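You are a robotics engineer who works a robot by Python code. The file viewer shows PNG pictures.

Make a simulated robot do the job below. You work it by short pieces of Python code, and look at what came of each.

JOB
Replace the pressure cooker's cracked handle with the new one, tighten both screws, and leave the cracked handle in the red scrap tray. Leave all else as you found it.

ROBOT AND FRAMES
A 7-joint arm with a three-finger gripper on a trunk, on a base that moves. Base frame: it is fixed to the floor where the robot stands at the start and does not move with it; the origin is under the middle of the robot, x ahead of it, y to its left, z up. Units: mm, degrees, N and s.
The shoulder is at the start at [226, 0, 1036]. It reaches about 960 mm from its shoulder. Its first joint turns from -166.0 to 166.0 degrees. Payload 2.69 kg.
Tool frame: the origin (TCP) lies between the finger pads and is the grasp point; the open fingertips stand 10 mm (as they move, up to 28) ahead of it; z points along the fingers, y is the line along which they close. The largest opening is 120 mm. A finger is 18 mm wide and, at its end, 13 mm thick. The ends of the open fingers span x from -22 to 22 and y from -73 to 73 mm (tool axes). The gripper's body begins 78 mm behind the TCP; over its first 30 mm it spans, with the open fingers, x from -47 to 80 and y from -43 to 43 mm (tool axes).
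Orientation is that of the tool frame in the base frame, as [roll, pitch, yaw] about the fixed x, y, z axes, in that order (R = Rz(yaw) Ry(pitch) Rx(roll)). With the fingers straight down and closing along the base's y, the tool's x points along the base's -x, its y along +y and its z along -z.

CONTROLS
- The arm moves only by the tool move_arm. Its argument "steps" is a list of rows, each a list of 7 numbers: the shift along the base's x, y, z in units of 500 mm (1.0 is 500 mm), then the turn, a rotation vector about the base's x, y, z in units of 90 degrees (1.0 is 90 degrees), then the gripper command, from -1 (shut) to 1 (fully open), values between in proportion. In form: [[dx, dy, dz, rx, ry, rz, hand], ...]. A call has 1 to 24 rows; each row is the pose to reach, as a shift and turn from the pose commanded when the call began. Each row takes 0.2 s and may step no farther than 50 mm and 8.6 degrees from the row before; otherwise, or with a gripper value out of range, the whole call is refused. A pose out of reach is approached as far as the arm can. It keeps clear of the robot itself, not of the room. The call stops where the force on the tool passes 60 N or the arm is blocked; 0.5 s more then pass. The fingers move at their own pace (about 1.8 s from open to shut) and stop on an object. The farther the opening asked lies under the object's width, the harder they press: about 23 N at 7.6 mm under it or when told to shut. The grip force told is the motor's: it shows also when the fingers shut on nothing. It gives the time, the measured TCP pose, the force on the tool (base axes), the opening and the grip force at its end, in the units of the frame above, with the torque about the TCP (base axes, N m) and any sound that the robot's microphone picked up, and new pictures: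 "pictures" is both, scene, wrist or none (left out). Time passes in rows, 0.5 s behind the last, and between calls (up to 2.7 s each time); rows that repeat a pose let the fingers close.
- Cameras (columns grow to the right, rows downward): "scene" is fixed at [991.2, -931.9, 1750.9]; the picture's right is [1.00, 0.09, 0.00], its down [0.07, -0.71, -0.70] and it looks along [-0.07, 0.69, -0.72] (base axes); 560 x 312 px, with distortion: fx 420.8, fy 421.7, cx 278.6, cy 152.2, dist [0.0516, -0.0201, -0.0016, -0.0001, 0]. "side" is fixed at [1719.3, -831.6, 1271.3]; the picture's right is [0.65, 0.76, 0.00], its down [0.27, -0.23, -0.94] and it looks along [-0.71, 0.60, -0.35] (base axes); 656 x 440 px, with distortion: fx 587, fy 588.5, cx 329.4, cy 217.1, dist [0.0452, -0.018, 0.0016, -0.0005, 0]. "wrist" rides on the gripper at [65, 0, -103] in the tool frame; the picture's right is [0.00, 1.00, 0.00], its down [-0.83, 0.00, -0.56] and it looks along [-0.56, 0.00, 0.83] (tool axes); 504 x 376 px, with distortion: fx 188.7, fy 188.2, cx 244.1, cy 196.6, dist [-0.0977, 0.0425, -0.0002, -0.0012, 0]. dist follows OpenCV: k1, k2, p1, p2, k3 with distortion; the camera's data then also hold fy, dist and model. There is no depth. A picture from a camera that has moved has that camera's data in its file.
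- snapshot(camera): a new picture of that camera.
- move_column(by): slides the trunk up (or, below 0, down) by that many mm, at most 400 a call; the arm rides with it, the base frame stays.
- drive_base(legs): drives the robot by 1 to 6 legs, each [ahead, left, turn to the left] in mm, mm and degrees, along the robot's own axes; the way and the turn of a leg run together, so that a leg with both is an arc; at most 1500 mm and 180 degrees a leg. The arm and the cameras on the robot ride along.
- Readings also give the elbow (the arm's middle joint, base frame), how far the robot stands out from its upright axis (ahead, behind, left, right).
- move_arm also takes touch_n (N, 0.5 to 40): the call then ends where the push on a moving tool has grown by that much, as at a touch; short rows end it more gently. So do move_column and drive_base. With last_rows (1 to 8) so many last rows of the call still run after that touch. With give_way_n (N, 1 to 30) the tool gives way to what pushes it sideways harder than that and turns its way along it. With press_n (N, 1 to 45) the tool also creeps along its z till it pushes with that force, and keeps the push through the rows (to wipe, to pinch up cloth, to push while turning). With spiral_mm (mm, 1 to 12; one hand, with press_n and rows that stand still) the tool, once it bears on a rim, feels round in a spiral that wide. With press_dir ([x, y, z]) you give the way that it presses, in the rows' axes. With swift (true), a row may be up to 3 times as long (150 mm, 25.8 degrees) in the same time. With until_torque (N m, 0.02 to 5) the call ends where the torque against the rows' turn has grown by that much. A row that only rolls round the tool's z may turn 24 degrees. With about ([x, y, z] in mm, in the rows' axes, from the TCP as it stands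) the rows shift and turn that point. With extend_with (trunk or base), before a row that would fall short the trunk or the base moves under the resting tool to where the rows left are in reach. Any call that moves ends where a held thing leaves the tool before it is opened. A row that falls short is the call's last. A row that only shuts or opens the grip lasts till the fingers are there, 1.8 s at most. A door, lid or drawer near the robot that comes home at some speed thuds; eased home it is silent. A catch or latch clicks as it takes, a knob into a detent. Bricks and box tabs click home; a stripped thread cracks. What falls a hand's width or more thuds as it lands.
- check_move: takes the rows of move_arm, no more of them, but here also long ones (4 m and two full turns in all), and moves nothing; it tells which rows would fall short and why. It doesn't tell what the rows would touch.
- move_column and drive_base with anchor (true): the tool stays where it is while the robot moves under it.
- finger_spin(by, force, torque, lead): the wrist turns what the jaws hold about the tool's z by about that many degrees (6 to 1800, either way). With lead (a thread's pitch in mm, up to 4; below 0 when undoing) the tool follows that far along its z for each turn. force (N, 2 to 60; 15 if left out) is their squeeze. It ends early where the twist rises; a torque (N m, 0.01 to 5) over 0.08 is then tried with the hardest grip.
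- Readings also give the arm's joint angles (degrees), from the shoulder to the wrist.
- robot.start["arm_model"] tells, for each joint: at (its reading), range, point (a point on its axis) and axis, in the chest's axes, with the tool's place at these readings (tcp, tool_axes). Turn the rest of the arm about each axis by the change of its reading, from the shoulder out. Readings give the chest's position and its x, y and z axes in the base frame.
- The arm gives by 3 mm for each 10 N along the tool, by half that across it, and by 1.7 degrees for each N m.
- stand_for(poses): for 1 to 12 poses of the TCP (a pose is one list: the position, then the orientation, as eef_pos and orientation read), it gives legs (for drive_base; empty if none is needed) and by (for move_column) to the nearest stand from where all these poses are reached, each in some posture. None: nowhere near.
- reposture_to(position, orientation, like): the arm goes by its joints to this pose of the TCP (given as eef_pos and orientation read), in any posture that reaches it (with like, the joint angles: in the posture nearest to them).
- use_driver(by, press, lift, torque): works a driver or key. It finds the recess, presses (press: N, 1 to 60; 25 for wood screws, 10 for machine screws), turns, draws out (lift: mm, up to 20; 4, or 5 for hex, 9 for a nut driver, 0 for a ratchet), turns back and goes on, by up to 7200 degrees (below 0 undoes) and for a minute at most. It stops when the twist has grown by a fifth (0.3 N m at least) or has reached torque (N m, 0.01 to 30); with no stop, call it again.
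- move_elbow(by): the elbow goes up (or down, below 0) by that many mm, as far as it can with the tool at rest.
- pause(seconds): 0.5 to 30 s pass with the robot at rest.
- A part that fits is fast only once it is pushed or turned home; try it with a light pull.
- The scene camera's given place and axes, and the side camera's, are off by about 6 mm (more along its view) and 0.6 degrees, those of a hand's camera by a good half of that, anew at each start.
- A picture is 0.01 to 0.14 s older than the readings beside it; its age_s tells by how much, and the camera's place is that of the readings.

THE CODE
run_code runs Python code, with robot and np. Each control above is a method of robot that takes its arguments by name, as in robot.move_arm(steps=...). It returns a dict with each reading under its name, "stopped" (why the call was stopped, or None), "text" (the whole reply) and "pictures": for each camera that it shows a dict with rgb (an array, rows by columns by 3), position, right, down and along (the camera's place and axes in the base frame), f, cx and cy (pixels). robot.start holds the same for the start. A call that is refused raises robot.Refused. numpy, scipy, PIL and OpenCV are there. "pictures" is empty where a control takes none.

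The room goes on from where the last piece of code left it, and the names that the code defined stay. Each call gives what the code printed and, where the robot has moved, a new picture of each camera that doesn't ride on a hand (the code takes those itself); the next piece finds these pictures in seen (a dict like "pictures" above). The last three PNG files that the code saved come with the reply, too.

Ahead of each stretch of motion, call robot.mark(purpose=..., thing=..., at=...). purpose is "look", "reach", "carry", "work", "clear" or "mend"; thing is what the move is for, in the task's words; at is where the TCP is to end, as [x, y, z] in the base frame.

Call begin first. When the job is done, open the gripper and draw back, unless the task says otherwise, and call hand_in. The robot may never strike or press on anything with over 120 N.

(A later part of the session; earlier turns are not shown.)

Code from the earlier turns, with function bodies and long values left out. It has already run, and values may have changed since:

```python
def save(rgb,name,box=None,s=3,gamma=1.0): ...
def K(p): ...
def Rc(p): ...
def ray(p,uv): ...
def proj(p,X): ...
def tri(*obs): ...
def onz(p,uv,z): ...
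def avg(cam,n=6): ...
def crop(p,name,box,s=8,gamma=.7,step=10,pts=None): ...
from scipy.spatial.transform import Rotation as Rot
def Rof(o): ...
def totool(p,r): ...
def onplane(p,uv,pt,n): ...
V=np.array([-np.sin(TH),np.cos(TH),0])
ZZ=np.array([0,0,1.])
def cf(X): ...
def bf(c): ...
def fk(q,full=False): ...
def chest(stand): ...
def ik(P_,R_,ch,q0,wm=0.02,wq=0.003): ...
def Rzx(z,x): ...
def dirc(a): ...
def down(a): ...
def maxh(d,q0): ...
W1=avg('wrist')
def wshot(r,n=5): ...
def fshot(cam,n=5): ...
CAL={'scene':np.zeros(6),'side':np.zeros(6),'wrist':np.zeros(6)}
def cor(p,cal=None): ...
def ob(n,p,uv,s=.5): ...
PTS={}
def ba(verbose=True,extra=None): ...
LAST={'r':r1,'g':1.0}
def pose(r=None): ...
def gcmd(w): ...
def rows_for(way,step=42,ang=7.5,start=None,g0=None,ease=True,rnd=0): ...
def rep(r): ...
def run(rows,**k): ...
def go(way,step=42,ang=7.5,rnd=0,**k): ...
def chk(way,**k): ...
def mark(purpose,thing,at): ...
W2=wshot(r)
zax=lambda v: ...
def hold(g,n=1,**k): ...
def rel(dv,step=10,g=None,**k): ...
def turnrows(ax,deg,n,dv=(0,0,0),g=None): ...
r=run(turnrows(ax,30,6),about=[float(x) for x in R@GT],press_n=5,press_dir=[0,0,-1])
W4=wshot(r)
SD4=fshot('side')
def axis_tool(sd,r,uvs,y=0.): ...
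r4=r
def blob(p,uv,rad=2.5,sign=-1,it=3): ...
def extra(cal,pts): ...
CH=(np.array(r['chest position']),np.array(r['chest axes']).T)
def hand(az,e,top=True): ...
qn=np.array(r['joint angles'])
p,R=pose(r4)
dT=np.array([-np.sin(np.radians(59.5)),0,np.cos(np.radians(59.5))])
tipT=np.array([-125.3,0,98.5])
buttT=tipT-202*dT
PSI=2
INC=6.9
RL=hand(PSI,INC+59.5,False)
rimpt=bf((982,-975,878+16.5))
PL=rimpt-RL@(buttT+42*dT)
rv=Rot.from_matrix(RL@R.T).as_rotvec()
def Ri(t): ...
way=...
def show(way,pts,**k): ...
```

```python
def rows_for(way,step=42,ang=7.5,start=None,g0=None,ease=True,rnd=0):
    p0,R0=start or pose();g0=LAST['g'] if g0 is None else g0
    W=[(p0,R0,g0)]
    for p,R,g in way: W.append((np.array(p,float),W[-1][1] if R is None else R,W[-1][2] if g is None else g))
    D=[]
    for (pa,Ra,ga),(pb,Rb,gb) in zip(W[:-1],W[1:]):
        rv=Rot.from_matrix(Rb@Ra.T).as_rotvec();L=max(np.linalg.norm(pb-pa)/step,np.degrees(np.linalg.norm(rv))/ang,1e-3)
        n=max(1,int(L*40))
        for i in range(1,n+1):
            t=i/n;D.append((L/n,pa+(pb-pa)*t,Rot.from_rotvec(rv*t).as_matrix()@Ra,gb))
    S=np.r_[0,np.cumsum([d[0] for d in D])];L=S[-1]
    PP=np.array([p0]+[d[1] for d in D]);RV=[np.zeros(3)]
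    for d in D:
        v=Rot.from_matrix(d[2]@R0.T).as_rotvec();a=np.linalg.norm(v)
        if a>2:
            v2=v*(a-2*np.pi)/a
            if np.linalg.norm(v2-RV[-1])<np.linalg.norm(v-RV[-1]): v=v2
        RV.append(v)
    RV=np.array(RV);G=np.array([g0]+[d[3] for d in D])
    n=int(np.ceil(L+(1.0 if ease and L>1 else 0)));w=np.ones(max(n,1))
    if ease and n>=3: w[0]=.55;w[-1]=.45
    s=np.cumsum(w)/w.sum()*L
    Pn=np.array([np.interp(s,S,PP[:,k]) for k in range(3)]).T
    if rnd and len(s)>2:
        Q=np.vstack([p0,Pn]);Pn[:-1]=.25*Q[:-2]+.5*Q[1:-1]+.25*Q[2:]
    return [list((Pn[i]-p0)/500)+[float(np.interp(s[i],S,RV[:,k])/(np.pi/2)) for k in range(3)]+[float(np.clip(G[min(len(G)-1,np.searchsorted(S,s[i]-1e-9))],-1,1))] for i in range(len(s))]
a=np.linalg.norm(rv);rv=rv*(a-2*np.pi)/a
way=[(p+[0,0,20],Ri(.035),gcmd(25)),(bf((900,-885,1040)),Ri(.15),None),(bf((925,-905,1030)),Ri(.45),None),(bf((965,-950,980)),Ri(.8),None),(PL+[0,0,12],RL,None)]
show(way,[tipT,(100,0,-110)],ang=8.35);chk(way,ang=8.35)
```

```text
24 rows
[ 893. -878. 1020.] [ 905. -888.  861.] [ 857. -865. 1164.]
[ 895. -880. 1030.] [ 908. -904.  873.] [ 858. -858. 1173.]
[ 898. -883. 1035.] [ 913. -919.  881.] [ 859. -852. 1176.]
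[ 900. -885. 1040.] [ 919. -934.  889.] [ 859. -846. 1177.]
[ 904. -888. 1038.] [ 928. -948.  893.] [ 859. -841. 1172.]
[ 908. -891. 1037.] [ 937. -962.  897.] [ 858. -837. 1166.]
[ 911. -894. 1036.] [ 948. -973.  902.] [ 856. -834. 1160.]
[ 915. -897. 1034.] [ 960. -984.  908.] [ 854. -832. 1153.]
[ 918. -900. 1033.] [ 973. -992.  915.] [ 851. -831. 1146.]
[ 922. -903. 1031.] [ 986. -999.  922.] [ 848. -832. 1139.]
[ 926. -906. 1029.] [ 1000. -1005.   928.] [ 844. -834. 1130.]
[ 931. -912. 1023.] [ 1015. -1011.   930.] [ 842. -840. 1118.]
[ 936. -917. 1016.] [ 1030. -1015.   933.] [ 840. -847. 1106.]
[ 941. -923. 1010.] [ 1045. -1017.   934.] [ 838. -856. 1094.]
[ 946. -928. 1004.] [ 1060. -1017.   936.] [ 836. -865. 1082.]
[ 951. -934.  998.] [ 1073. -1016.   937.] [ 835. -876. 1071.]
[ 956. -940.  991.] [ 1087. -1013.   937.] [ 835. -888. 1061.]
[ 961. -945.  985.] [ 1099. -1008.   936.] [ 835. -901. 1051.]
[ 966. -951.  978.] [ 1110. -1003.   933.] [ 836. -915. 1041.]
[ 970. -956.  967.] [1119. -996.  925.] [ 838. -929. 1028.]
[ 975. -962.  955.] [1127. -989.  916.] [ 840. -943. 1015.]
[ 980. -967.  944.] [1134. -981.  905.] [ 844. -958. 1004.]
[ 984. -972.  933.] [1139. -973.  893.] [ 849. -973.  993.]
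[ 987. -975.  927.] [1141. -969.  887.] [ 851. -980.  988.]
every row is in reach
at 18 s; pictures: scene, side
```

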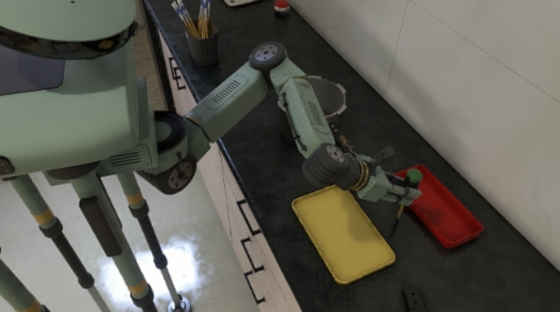

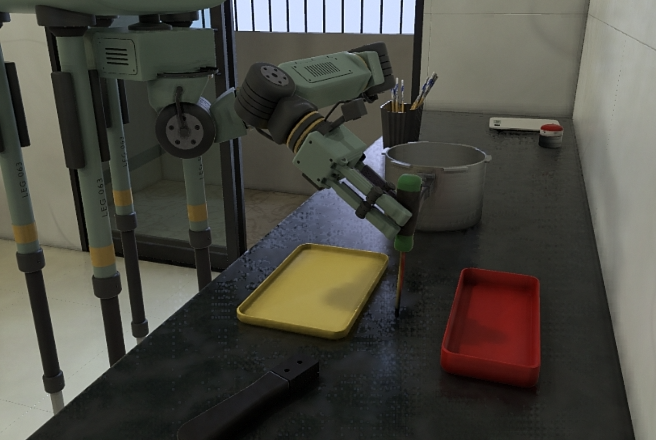

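```python
mark('mend','screwdriver',PL)
r=go(way,ang=8.35)
W5=wshot(r);SD5=fshot('side');SC5=fshot('scene');r5=r
crop(W5,'a.png',(130,70,380,320),s=4);crop(SD5,'b.png',(360,230,600,400),s=6);crop(SC5,'c.png',(400,180,520,280),s=10)
```

```text
t 23.1 stop None | cf [ 989.2 -974.7  923.5] z [ 0.41  0.01 -0.91] xang -178.1 | F [ 0.8 -0.2 -1. ] T [-0.03  0.02  0.02] | w 32.9 21.8 | q [-10.0, 94.7, 79.8, 76.9, -68.2, -95.5, -75.9]
   > joints allow a turn about the tool's z of: [250.0, -100.0]
at 23 s; pictures: scene, side, a.png, b.png, c.png
```

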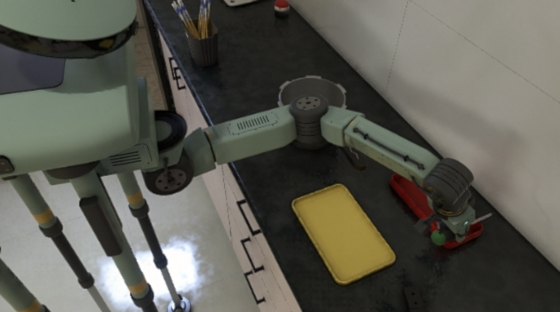

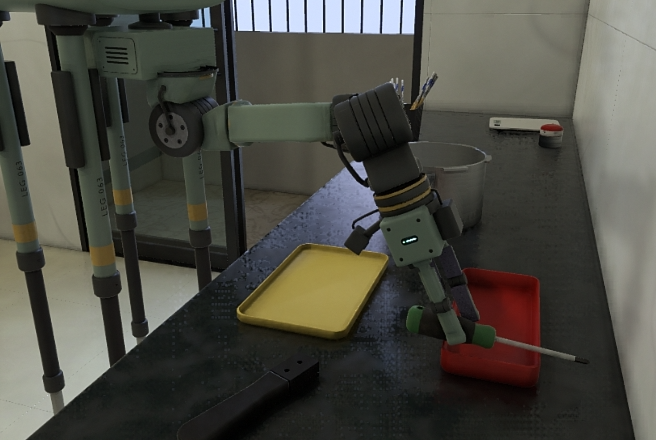

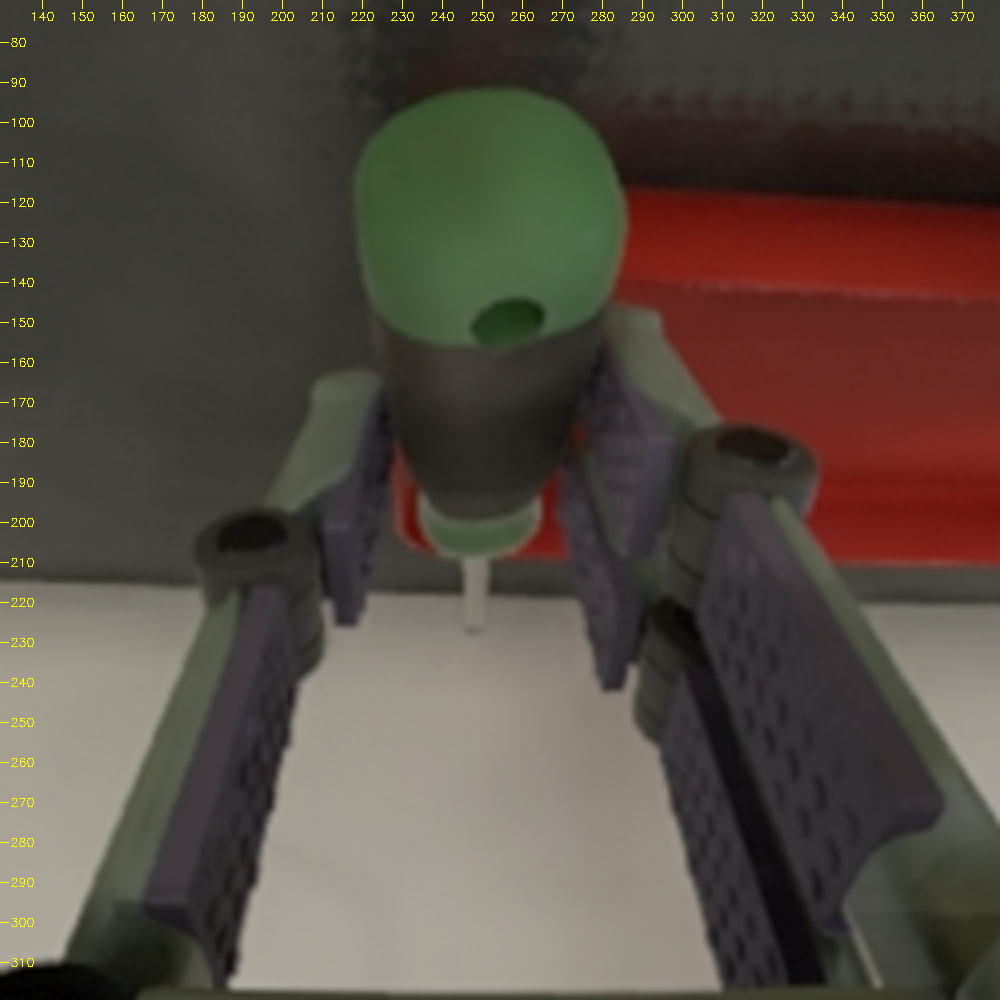

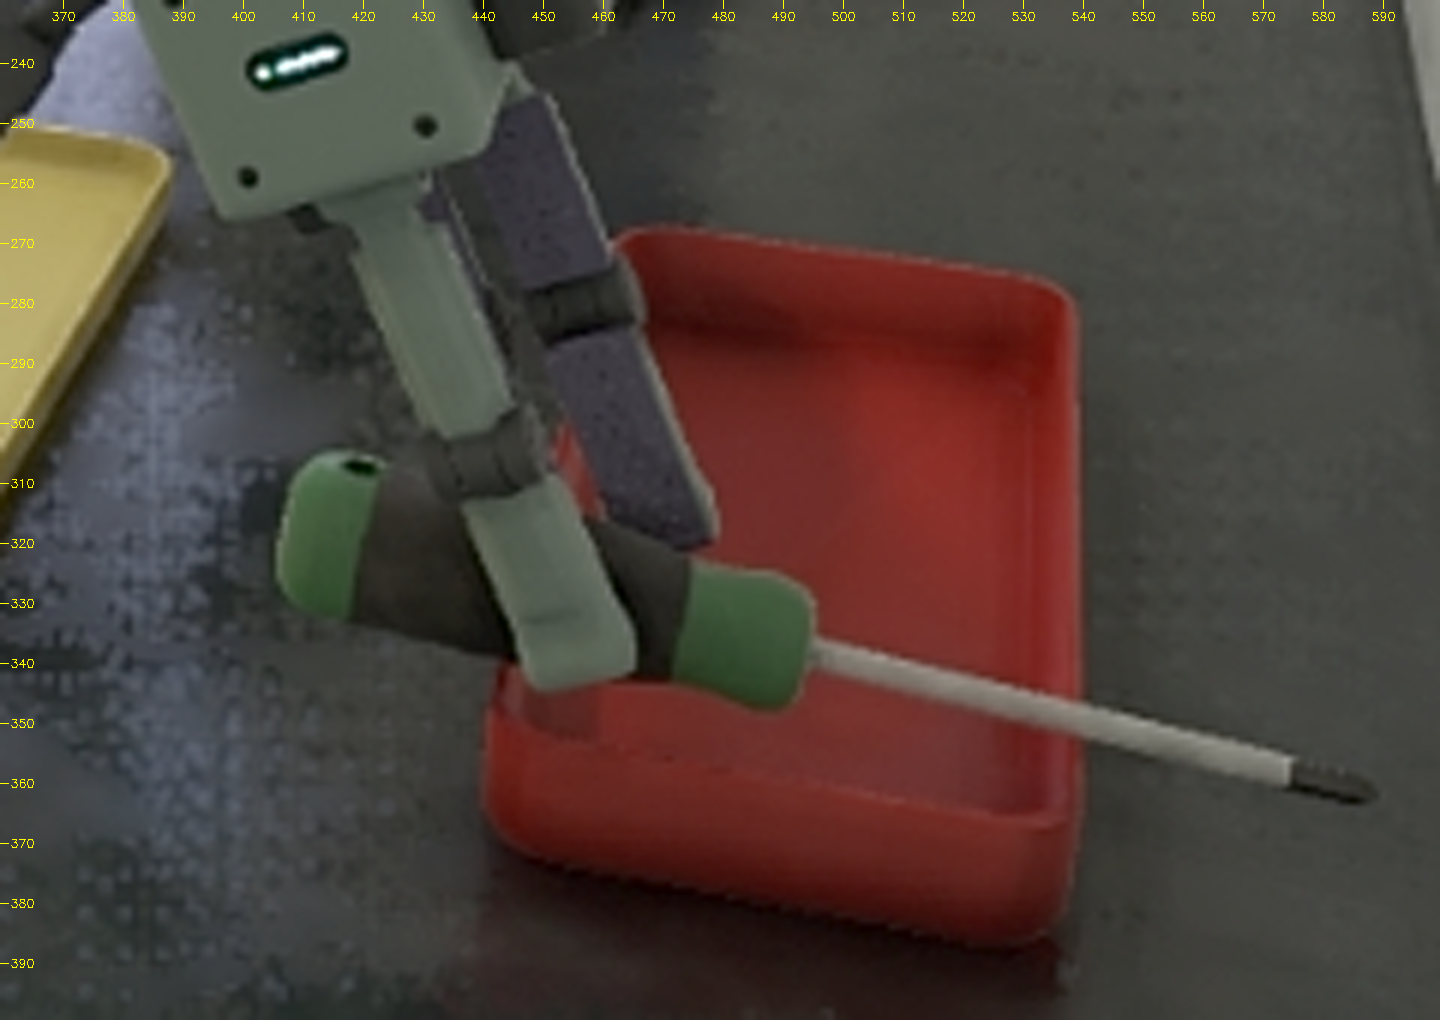

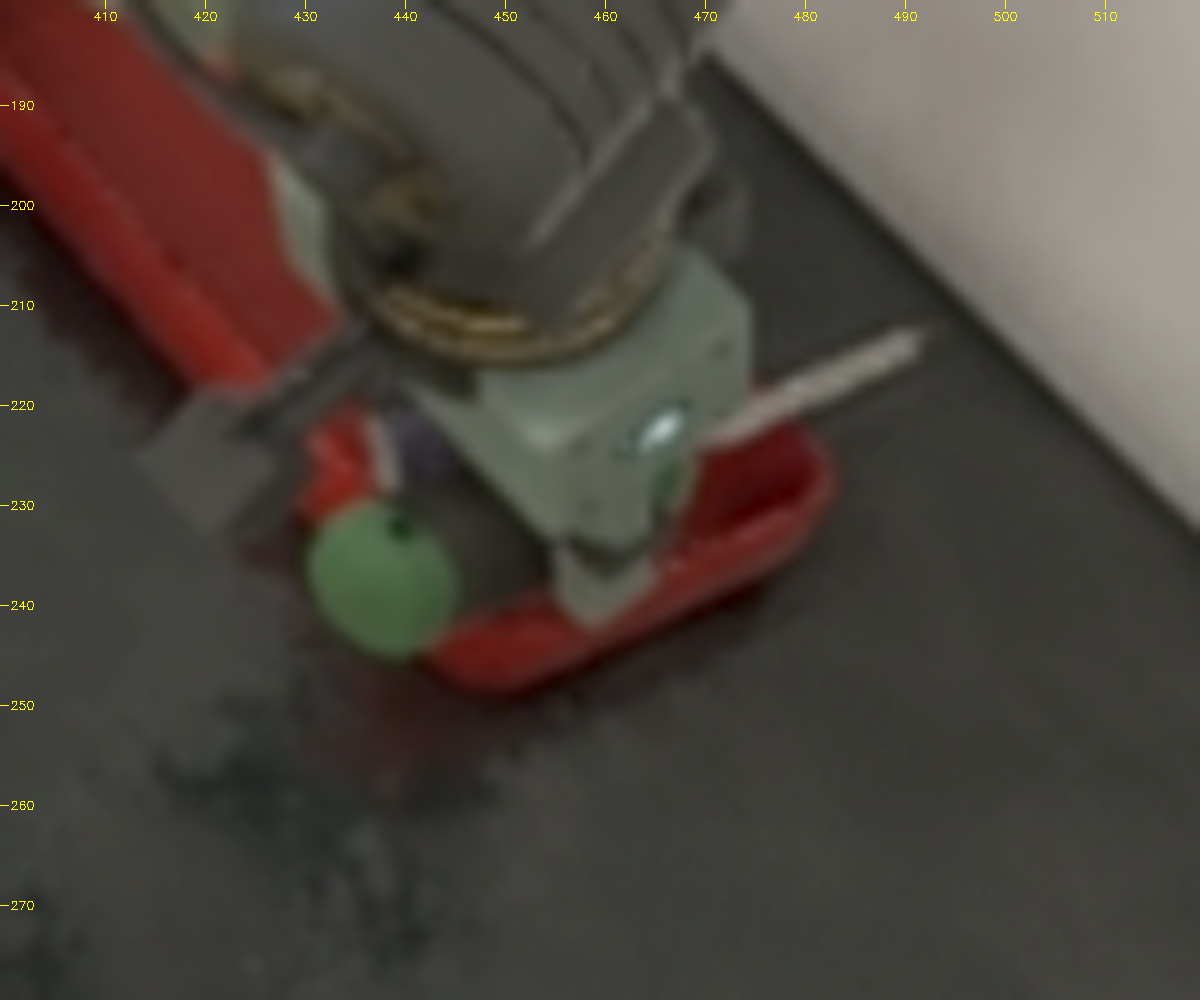

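```python
p,R=pose();SD5['tcp'],SD5['Rt']=p,R
ob('T_Bm',SD5,blob(SD5,(400.7,259),2.5),.3);ob('T_Dm',SD5,blob(SD5,(430.3,250.3),2.5),.3)
PTS['T_Bm']=np.array([17,-43,-92.]);PTS['T_Dm']=np.array([-17,-43,-92.])
extra0=extra
def extra(cal,pts): return np.r_[extra0(cal,pts),(pts['T_Bm']-pts['T_B']*[1,-1,1])/.2,(pts['T_Dm']-pts['T_D']*[1,-1,1])/.2]
ob('tip5',SD5,(589,361.7));ob('tip5',W5,(247.7,227.3),1.)
ob('dark5',SD5,(574.5,358.2));ob('dark5',SC5,(491.7,213.2),.7)
ba(extra=extra)
P_=axis_tool(SD5,r5,[(405.5,317.5),(420,321),(473.5,333),(495.3,338.2),(574.5,358.2),(589,361.7)])
print(cf(p+P_@R.T).round(1))
for a,b in[((422,305.5),(417.5,333)),((474.5,323),(471.5,343)),((489,324.7),(486.5,348)),((541,346.7),(540,352.3))]:
    A,B=[onplane(cor(SD5),uv,p,R[:,1]) for uv in(a,b)];print(np.linalg.norm(A-B))
```

```text
{'scene': array([ 2.31,  0.88, -6.48,  0.24, -0.15,  0.04]), 'side': array([-4.06,  4.51,  1.89, -0.07, -0.13, -0.39]), 'wrist': array([-3.72, -3.29,  5.7 ,  0.21, -0.02,  0.1 ])}
T_A [  17.2   43.  -128. ] [0.2, 0.5, 0.4]
T_B [ 17.1  43.1 -91.8] [0.1, 0.8, 0.3]
T_Bm [ 17.2 -43.1 -91.8] [0.1]
T_C [ -17.1   42.9 -128. ] [0.2, 0.4, 0.3]
T_D [-17.   42.9 -91.8] [0.0, 0.4, 0.5]
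T_Dm [-17.  -43.  -91.7] [0.3]
T_f4 [-21.6  31.4  26. ] [0.2, 0.7, 0.6]
T_t1 [  8.6 -30.7  26.1] [0.3, 0.9]
T_t2 [ -9.  -30.8  25.5] [0.2, 0.5]
crack [ 883.8 -726.3  961.1] [0.1, 0.6, 2.0, 0.9]
dark5 [1126.7 -973.   887.2] [0.2, 0.7]
ddark [ 743.  -924.8  861.6] [0.4, 0.5, 0.2, 0.7]
dhole [ 747.2 -749.2  884.5] [0.4, 0.3, 1.3, 0.8]
dtip [ 742.1 -939.2  858.5] [0.2, 0.4, 0.7, 0.1, 1.0]
h1 [  828.7 -1054.3   869.1] [0.1, 0.5, 0.5, 0.7, 0.1]
h2 [  820.7 -1073.6   869.3] [0.2, 0.5, 0.3, 0.7, 0.2]
lugL [ 855.4 -567.8  979.3] [0.1, 0.1]
lugR [ 915.  -567.8  977.6] [0.1, 0.0]
s1 [ 884.3 -591.9  964.9] [0.4, 0.2, 0.6]
s2 [ 884.3 -612.   964.2] [0.3, 0.1, 0.2]
tip4 [ 906.5 -885.1  849.9] [0.4, 0.2]
tip5 [1142.4 -967.   882.1] [0.0, 0.1]
[[55.8, 0.0, -4.5], [40.6, -0.0, 4.4], [-14.2, -0.0, 35.0], [-35.6, 0.0, 47.4], [-109.6, -0.0, 91.7], [-122.6, 0.0, 99.3]] angle 59.8 crosses x=0 at z 28.0 len 206.4
[[ 936.6 -976.4  904.5]
 [ 954.1 -975.9  902.7]
 [1016.6 -973.9  897.5]
 [1041.3 -973.1  895.1]
 [1126.9 -970.4  885.5]
 [1141.9 -970.   884. ]]
37.99689630961029
26.969467684852518
30.99220160488195
7.386845739100562
at 23 s; pictures: none, as the robot has not moved
```

```python
r=rel(bf([2,0,-9]),step=3,touch_n=2.5)
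r=hold(gcmd(42),3)
W6=wshot(r);SD6=fshot('side');SC6=fshot('scene');r6=r
crop(W6,'a.png',(130,70,380,320),s=4);crop(SD6,'b.png',(360,230,600,400),s=6)
```

```text
t 24.8 stop stopped in row 4: the force on the tool changed by as much as was asked; the commanded pose now lies on the row's line, as far along as the tool got | cf [ 988.1 -974.5  915.8] z [ 0.42  0.01 -0.91] xang -178.1 | F [0.8 0.4 1. ] T [-0.03  0.01  0.  ] | w 32.9 21.8 | q [-10.1, 94.0, 80.2, 77.3, -67.4, -95.0, -76.3]
   > joints allow a turn about the tool's z of: [250.0, -110.0]
   > stopped in row 4: the force on the tool changed by as much as was asked; the commanded pose now lies on the row's line, as far along as the tool got
t 25.7 stop None | cf [ 988.2 -974.6  915.9] z [ 0.41  0.01 -0.91] xang -178.2 | F [ 0.3 -0.3 -0.3] T [0.01 0.   0.01] | w 41.5 0.0 | q [-9.8, 94.0, 80.1, 76.7, -67.8, -95.3, -75.9]
   > mean force: [-0.27, 0.08, 0.21]
   > joints allow a turn about the tool's z of: [250.0, -110.0]
at 26 s; pictures: scene, side, a.png, b.png
```

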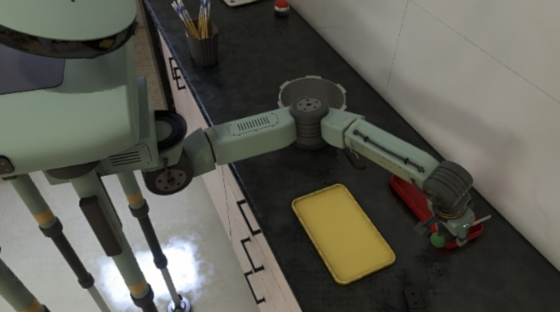

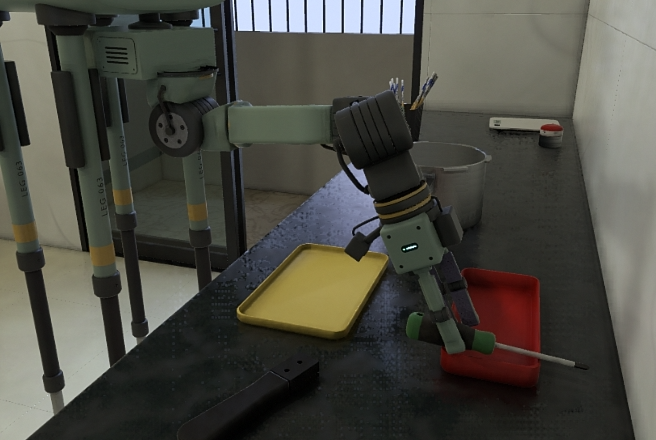

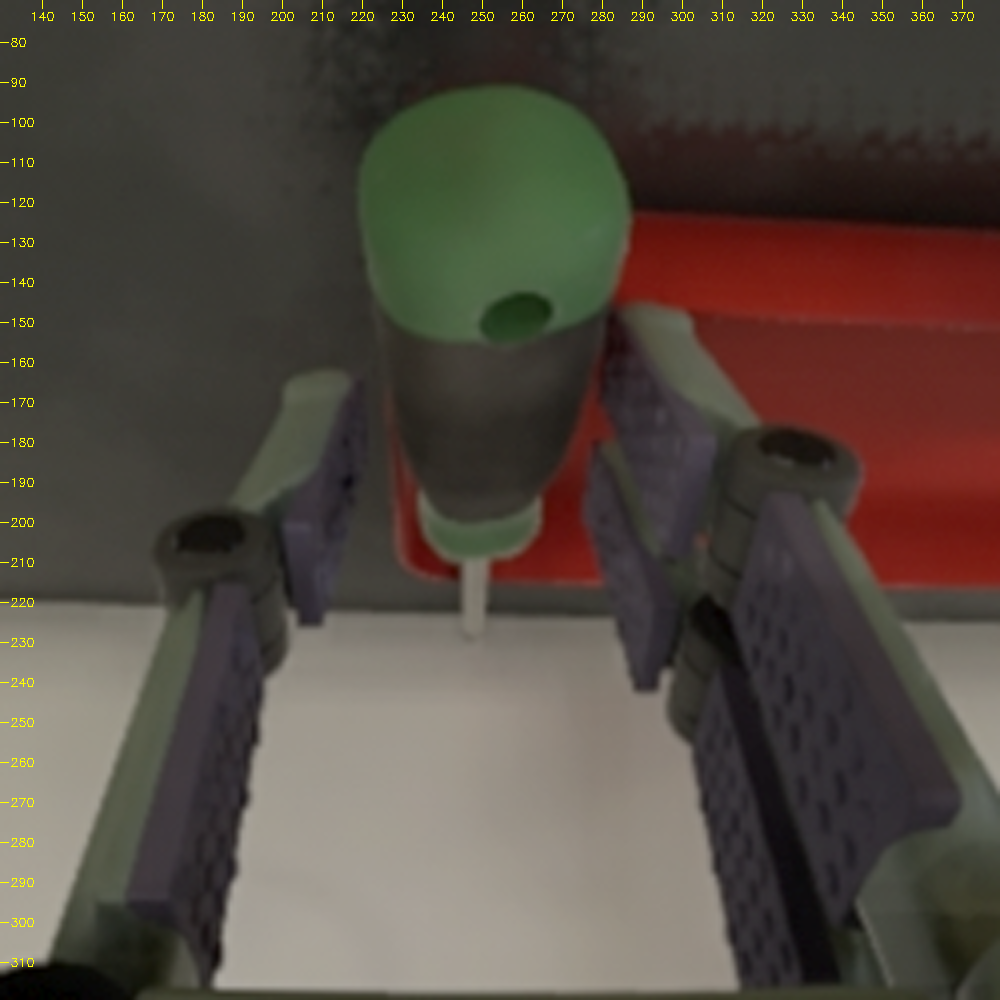

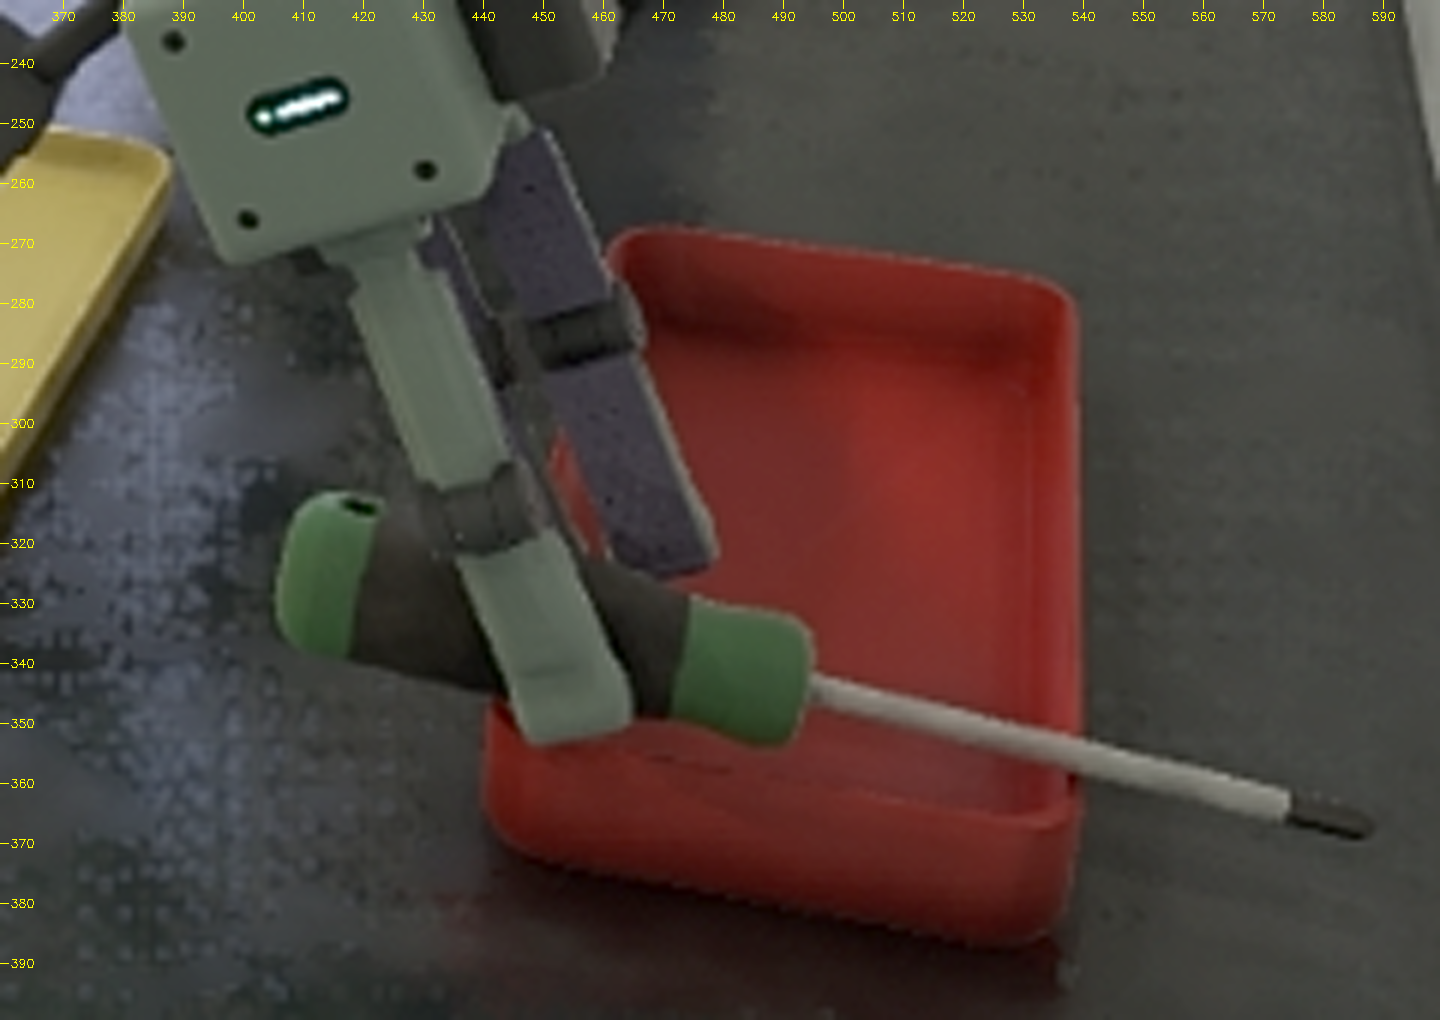

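```python
p,R=pose()
pl=bf((1040,-973.3,890));nrm=dirc(91.5)
A=np.array([onplane(cor(SD6),uv,pl,nrm) for uv in[(405.5,323.5),(420,326.3),(473,339),(495,344.2),(574,364),(588.7,367.6)]])
print(cf(A).round(1));d=A[-1]-A[1];print('incline',np.degrees(np.arcsin(-d[2]/np.linalg.norm(d))))
RA=hand(6,6.5);PA=bf((952,-976,896.3))
rv=Rot.from_matrix(RA@R.T).as_rotvec()
if (Rot.from_rotvec(rv*.5).as_matrix()@R)[:,0]@V<0: a=np.linalg.norm(rv);rv=rv*(a-2*np.pi)/a
print(np.degrees(np.linalg.norm(rv)))
way=[(p-R[:,2]*35,Ri(0),gcmd(48)),(bf((950,-974,975)),Ri(.3),None),(bf((935,-975,960)),Ri(.8),None),(PA+bf((-12,0,32)),RA,None)]
show(way,[(100,0,-110),(-47,0,-78),(0,0,-235)],ang=8.4);chk(way,ang=8.4)
```

```text
[[ 936.8 -976.   896.1]
 [ 954.4 -975.5  895.3]
 [1016.7 -973.9  889.5]
 [1041.6 -973.3  887.3]
 [1127.2 -971.   878.4]
 [1142.5 -970.6  876.9]]
incline 5.582340203130647
177.47332888226984
23 rows
[ 979. -975.  937.] [ 843. -979.  996.] [ 990. -975. 1027.] [ 883. -978. 1151.]
[ 971. -975.  951.] [ 835. -976. 1011.] [ 982. -983. 1041.] [ 876. -991. 1165.]
[ 967. -975.  955.] [ 832. -971. 1016.] [ 978. -994. 1043.] [  871. -1007.  1167.]
[ 964. -975.  959.] [ 829. -967. 1022.] [  973. -1005.  1045.] [  866. -1024.  1167.]
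[ 960. -974.  964.] [ 827. -963. 1029.] [  967. -1016.  1045.] [  859. -1039.  1166.]
[ 956. -974.  968.] [ 825. -959. 1036.] [  960. -1025.  1043.] [  851. -1053.  1163.]
[ 952. -974.  972.] [ 823. -956. 1043.] [  952. -1034.  1041.] [  841. -1066.  1158.]
[ 949. -974.  974.] [ 822. -953. 1049.] [  944. -1041.  1036.] [  831. -1077.  1149.]
[ 948. -974.  973.] [ 824. -951. 1051.] [  937. -1047.  1026.] [  822. -1087.  1136.]
[ 947. -974.  972.] [ 825. -950. 1053.] [  929. -1052.  1016.] [  811. -1094.  1122.]
[ 945. -974.  970.] [ 826. -950. 1056.] [  921. -1055.  1006.] [  801. -1099.  1107.]
[ 944. -974.  969.] [ 828. -950. 1058.] [  913. -1056.   995.] [  789. -1102.  1092.]
[ 942. -975.  967.] [ 829. -951. 1061.] [  905. -1056.   984.] [  778. -1102.  1077.]
[ 941. -975.  966.] [ 830. -953. 1063.] [  897. -1054.   973.] [  766. -1099.  1062.]
[ 940. -975.  965.] [ 832. -955. 1065.] [  889. -1050.   963.] [  755. -1094.  1048.]
[ 938. -975.  963.] [ 833. -958. 1066.] [  881. -1045.   954.] [  744. -1087.  1034.]
[ 937. -975.  962.] [ 833. -961. 1068.] [  874. -1038.   945.] [  734. -1078.  1021.]
[ 935. -975.  960.] [ 834. -965. 1068.] [  867. -1030.   937.] [  725. -1067.  1010.]
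[ 936. -975.  954.] [ 836. -969. 1064.] [  863. -1021.   925.] [  718. -1054.   996.]
[ 937. -975.  947.] [ 838. -974. 1058.] [  860. -1011.   914.] [  714. -1040.   982.]
[ 938. -976.  939.] [ 840. -979. 1051.] [  858. -1001.   903.] [  710. -1024.   969.]
[ 939. -976.  932.] [ 842. -984. 1044.] [ 858. -990.  894.] [  708. -1008.   959.]
[ 940. -976.  928.] [ 843. -986. 1040.] [ 858. -985.  890.] [  708. -1000.   955.]
every row is in reach
at 26 s; pictures: scene, side
```

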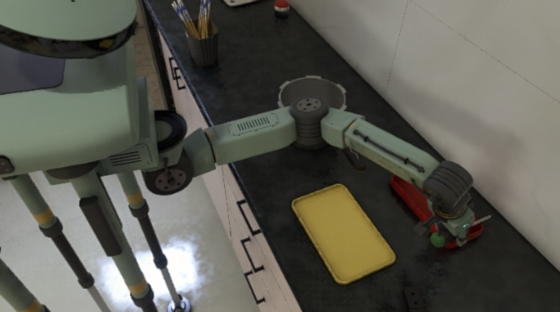

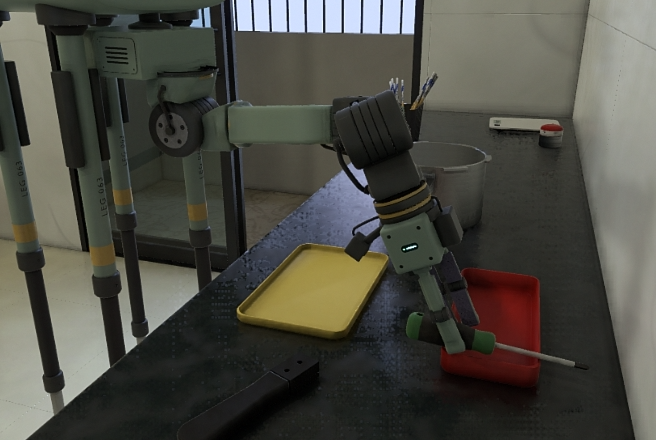

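```python
RA=hand(6,6.2)
way=[(p-R[:,2]*38,Ri(0),gcmd(48)),(bf((950,-974,978)),Ri(.3),gcmd(54)),(bf((935,-975,965)),Ri(.8),None),(PA+bf((-12,-1,36)),RA,None)]
mark('reach','screwdriver',PA)
r=go(way,ang=8.4)
W7=wshot(r);SD7=fshot('side');SC7=fshot('scene');r7=r
save(W7['rgb'],'a.png',s=2.5,gamma=.7);crop(SD7,'b.png',(230,220,600,400),s=4);crop(SC7,'c.png',(340,180,520,300),s=7)
```

```text
t 31.0 stop None | cf [ 940.8 -979.1  930.5] z [ 0.99  0.11 -0.11] xang 9.6 | F [-0.1 -0.  -0.2] T [-0.03  0.03  0.03] | w 53.6 0.1 | q [1.6, 112.7, 122.0, 104.4, -35.0, -102.6, 51.9]
   > joints allow a turn about the tool's z of: [130.0, -300.0]
at 31 s; pictures: scene, side, a.png, b.png, c.png
```

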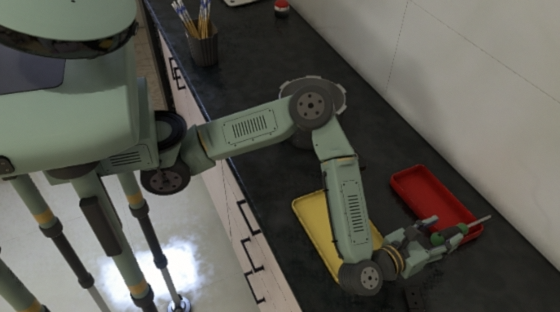

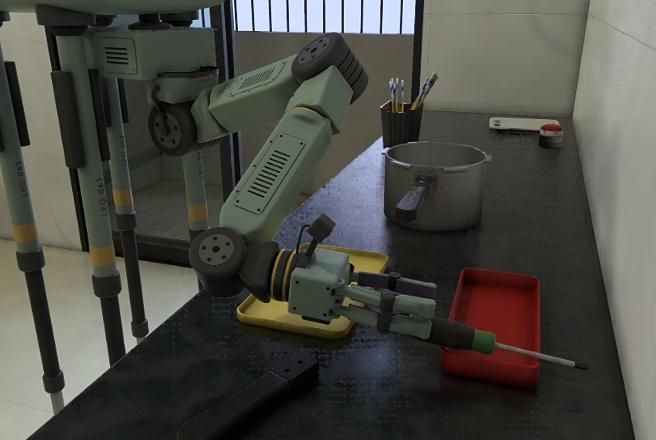

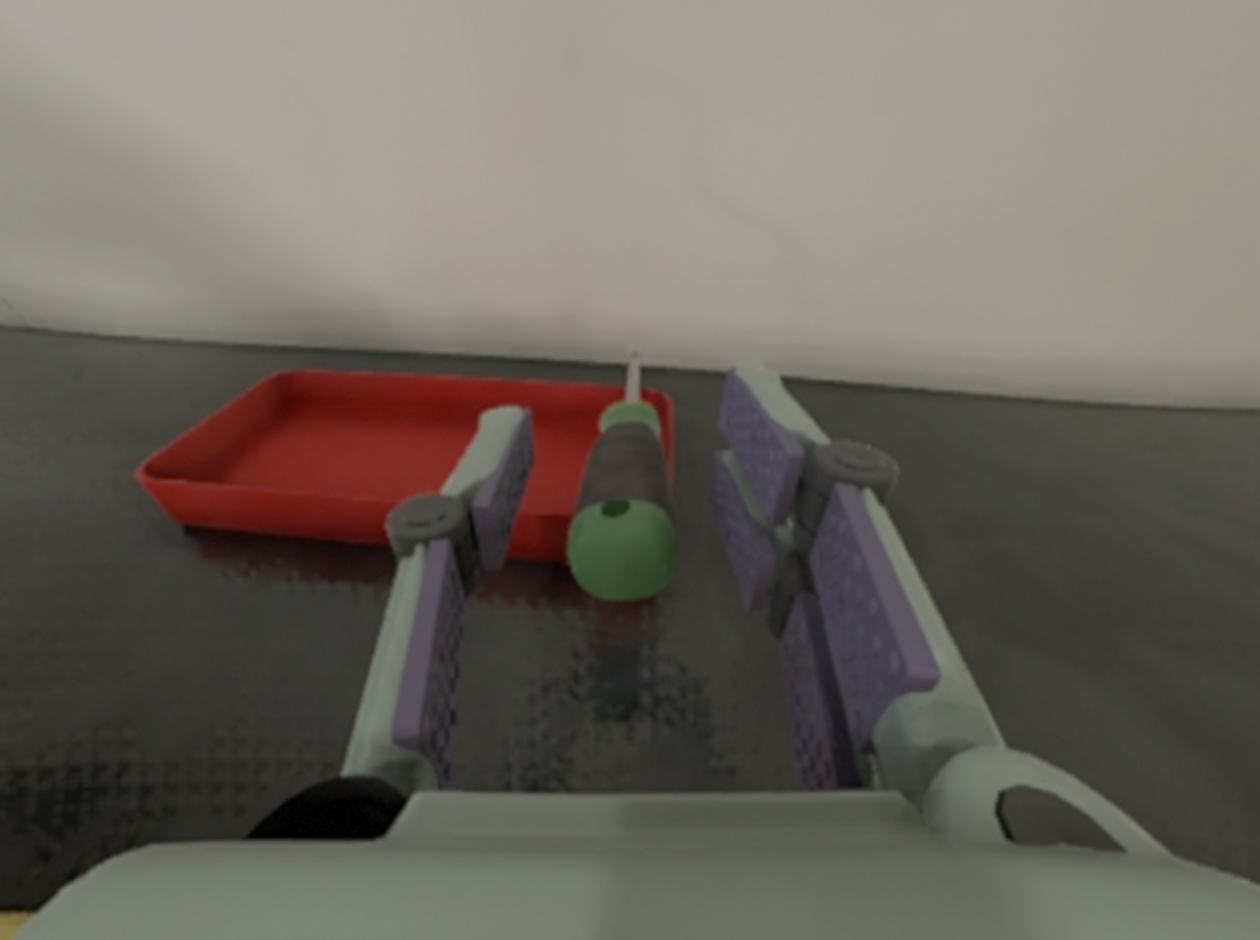

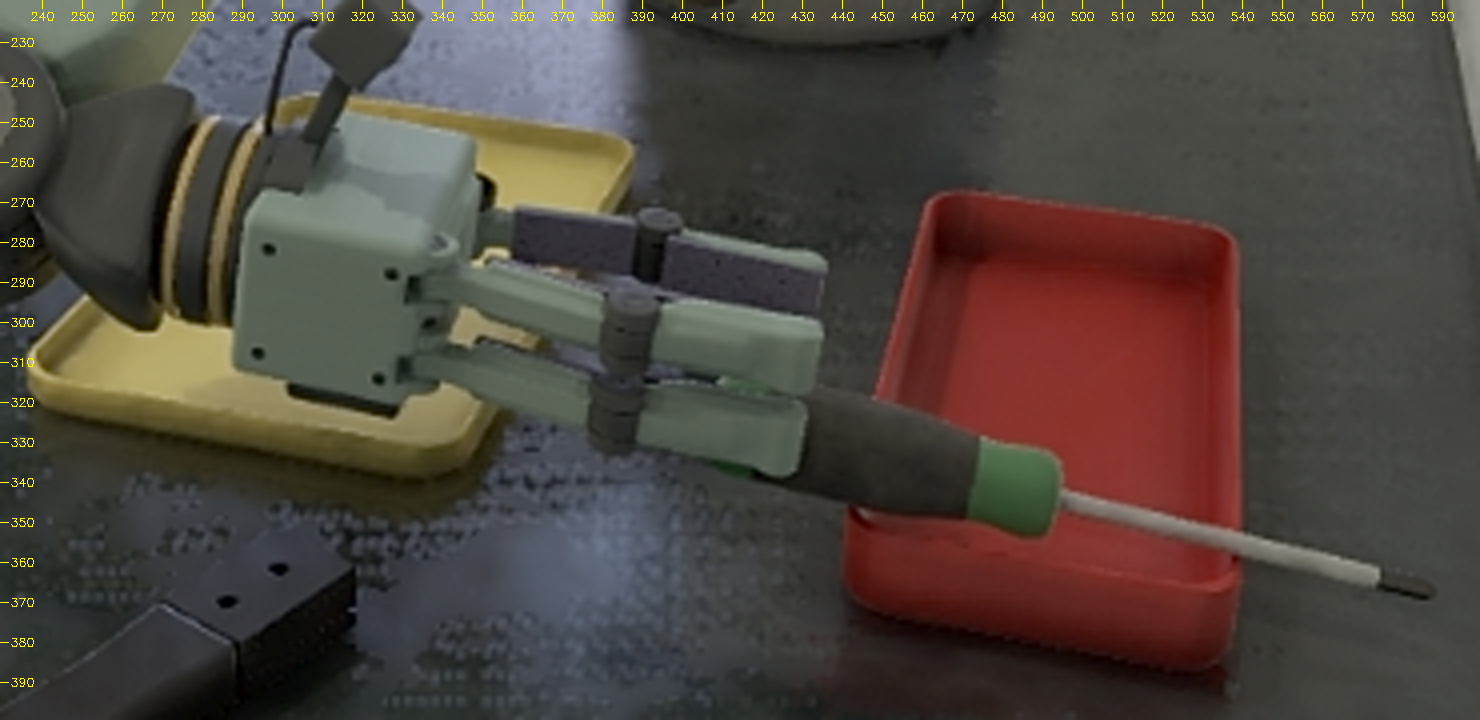

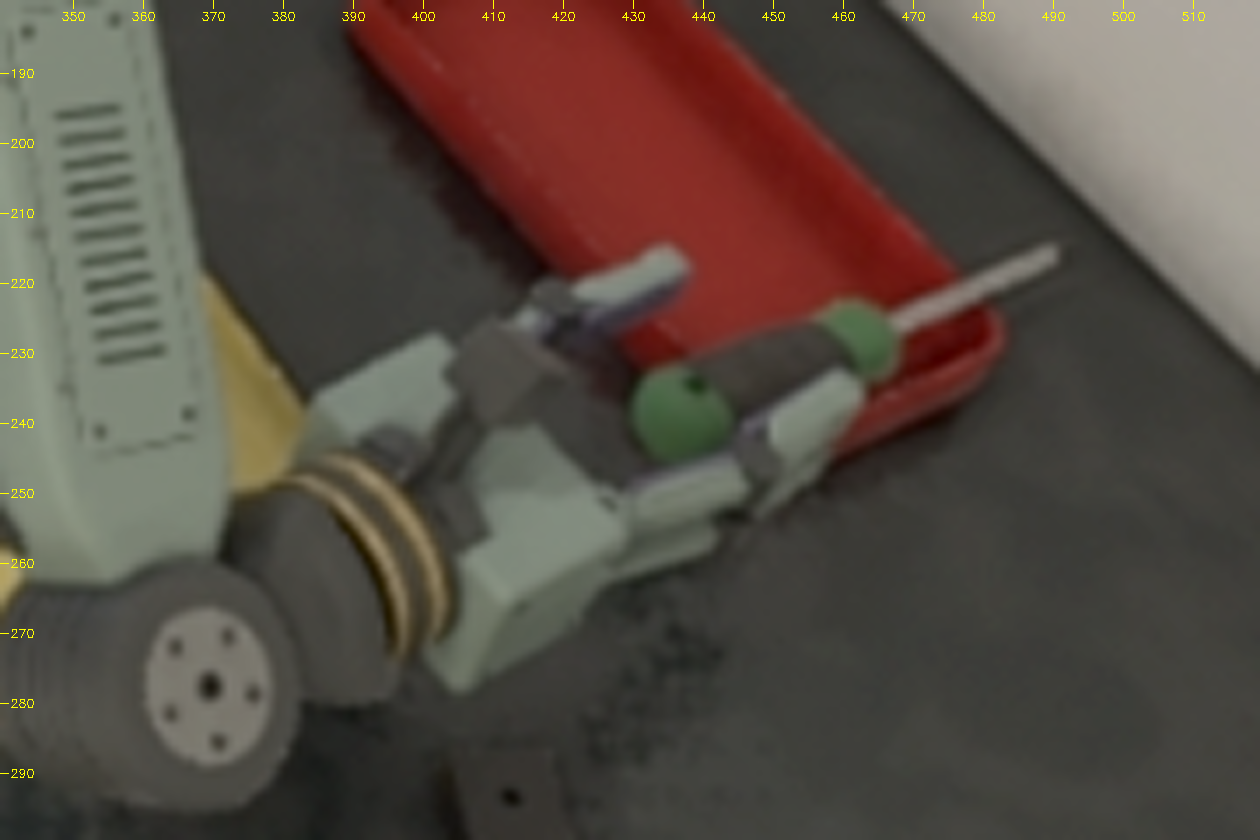

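```python
p,R=pose();SD7['tcp'],SD7['Rt']=p,R
for n,uv in zip('ABCD',[(296.5,281.7),(327.3,288),(293.7,307.7),(324,314)]): ob('T_'+n,SD7,blob(SD7,uv,2.5),.3)
ob('dark7',SD7,(574.2,363.8));ob('dark7',SC7,(490.7,215.6),.7)
ob('tip7',SD7,(588.6,367.5));ob('tip7',W7,(253.4,140.3),1)
ob('hole7',SD6,(419.3,313.8),.7);ob('hole7',SC7,blob(SC7,(439,234.5),2),.5);ob('hole7',W7,blob(W7,(246,203),7),1)
ba(False,extra);print(CAL,[(n,cf(PTS[n]).round(1)) for n in('dark7','tip7','hole7','s1','s2')])
wt=cor(W7)
for uv in[(248.5,218),(249,200),(251.5,166)]: print(cf(onz(wt,uv,895)))
A=np.array([onplane(cor(SD6),uv,pl,nrm) for uv in[(405.5,323.5),(420,326.3),(473,339),(495,344.2),(574,364),(588.7,367.6)]]);print(cf(A).round(1))
```

```text
{'scene': array([ 1.89,  0.95, -6.09,  0.23, -0.18,  0.07]), 'side': array([-4.26,  4.39,  1.67, -0.08, -0.14, -0.31]), 'wrist': array([-3.68, -2.99,  5.98,  0.19, -0.04,  0.09])} [('dark7', array([1127.3, -973.3,  880.7])), ('tip7', array([1142.8, -969.4,  877.1])), ('hole7', array([ 953.6, -975.7,  913.3])), ('s1', array([ 884.3, -592.2,  965.3])), ('s2', array([ 884.2, -612.3,  964.6]))]
[ 955.99 -977.8   895.  ]
[ 977.71 -976.24  895.  ]
[1035.73 -973.61  895.  ]
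[[ 937.  -976.   896.4]
 [ 954.5 -975.5  895.6]
 [1016.8 -973.9  889.9]
 [1041.8 -973.3  887.7]
 [1127.4 -971.   879. ]
 [1142.7 -970.6  877.5]]
at 31 s; pictures: none, as the robot has not moved
```

```python
RA=hand(6,5.9);PA=bf((951.5,-977.5,896.5))
r=go([(PA+bf((-3,0,12)),RA,gcmd(46)),(PA,RA,None)],step=12,touch_n=4)
W8=wshot(r);SD8=fshot('side');r8=r
crop(W8,'a.png',(150,80,350,320),s=4);crop(SD8,'b.png',(230,220,600,400),s=4)
```

```text
t 32.8 stop None | cf [ 950.7 -975.6  896.4] z [ 0.99  0.1  -0.11] xang 4.5 | F [ 0.6  0.3 -0.1] T [ 0.03  0.01 -0.01] | w 45.7 0.1 | q [2.2, 109.1, 125.0, 102.4, -31.6, -101.7, 50.6]
   > joints allow a turn about the tool's z of: [130.0, -290.0]
at 33 s; pictures: scene, side, a.png, b.png
```

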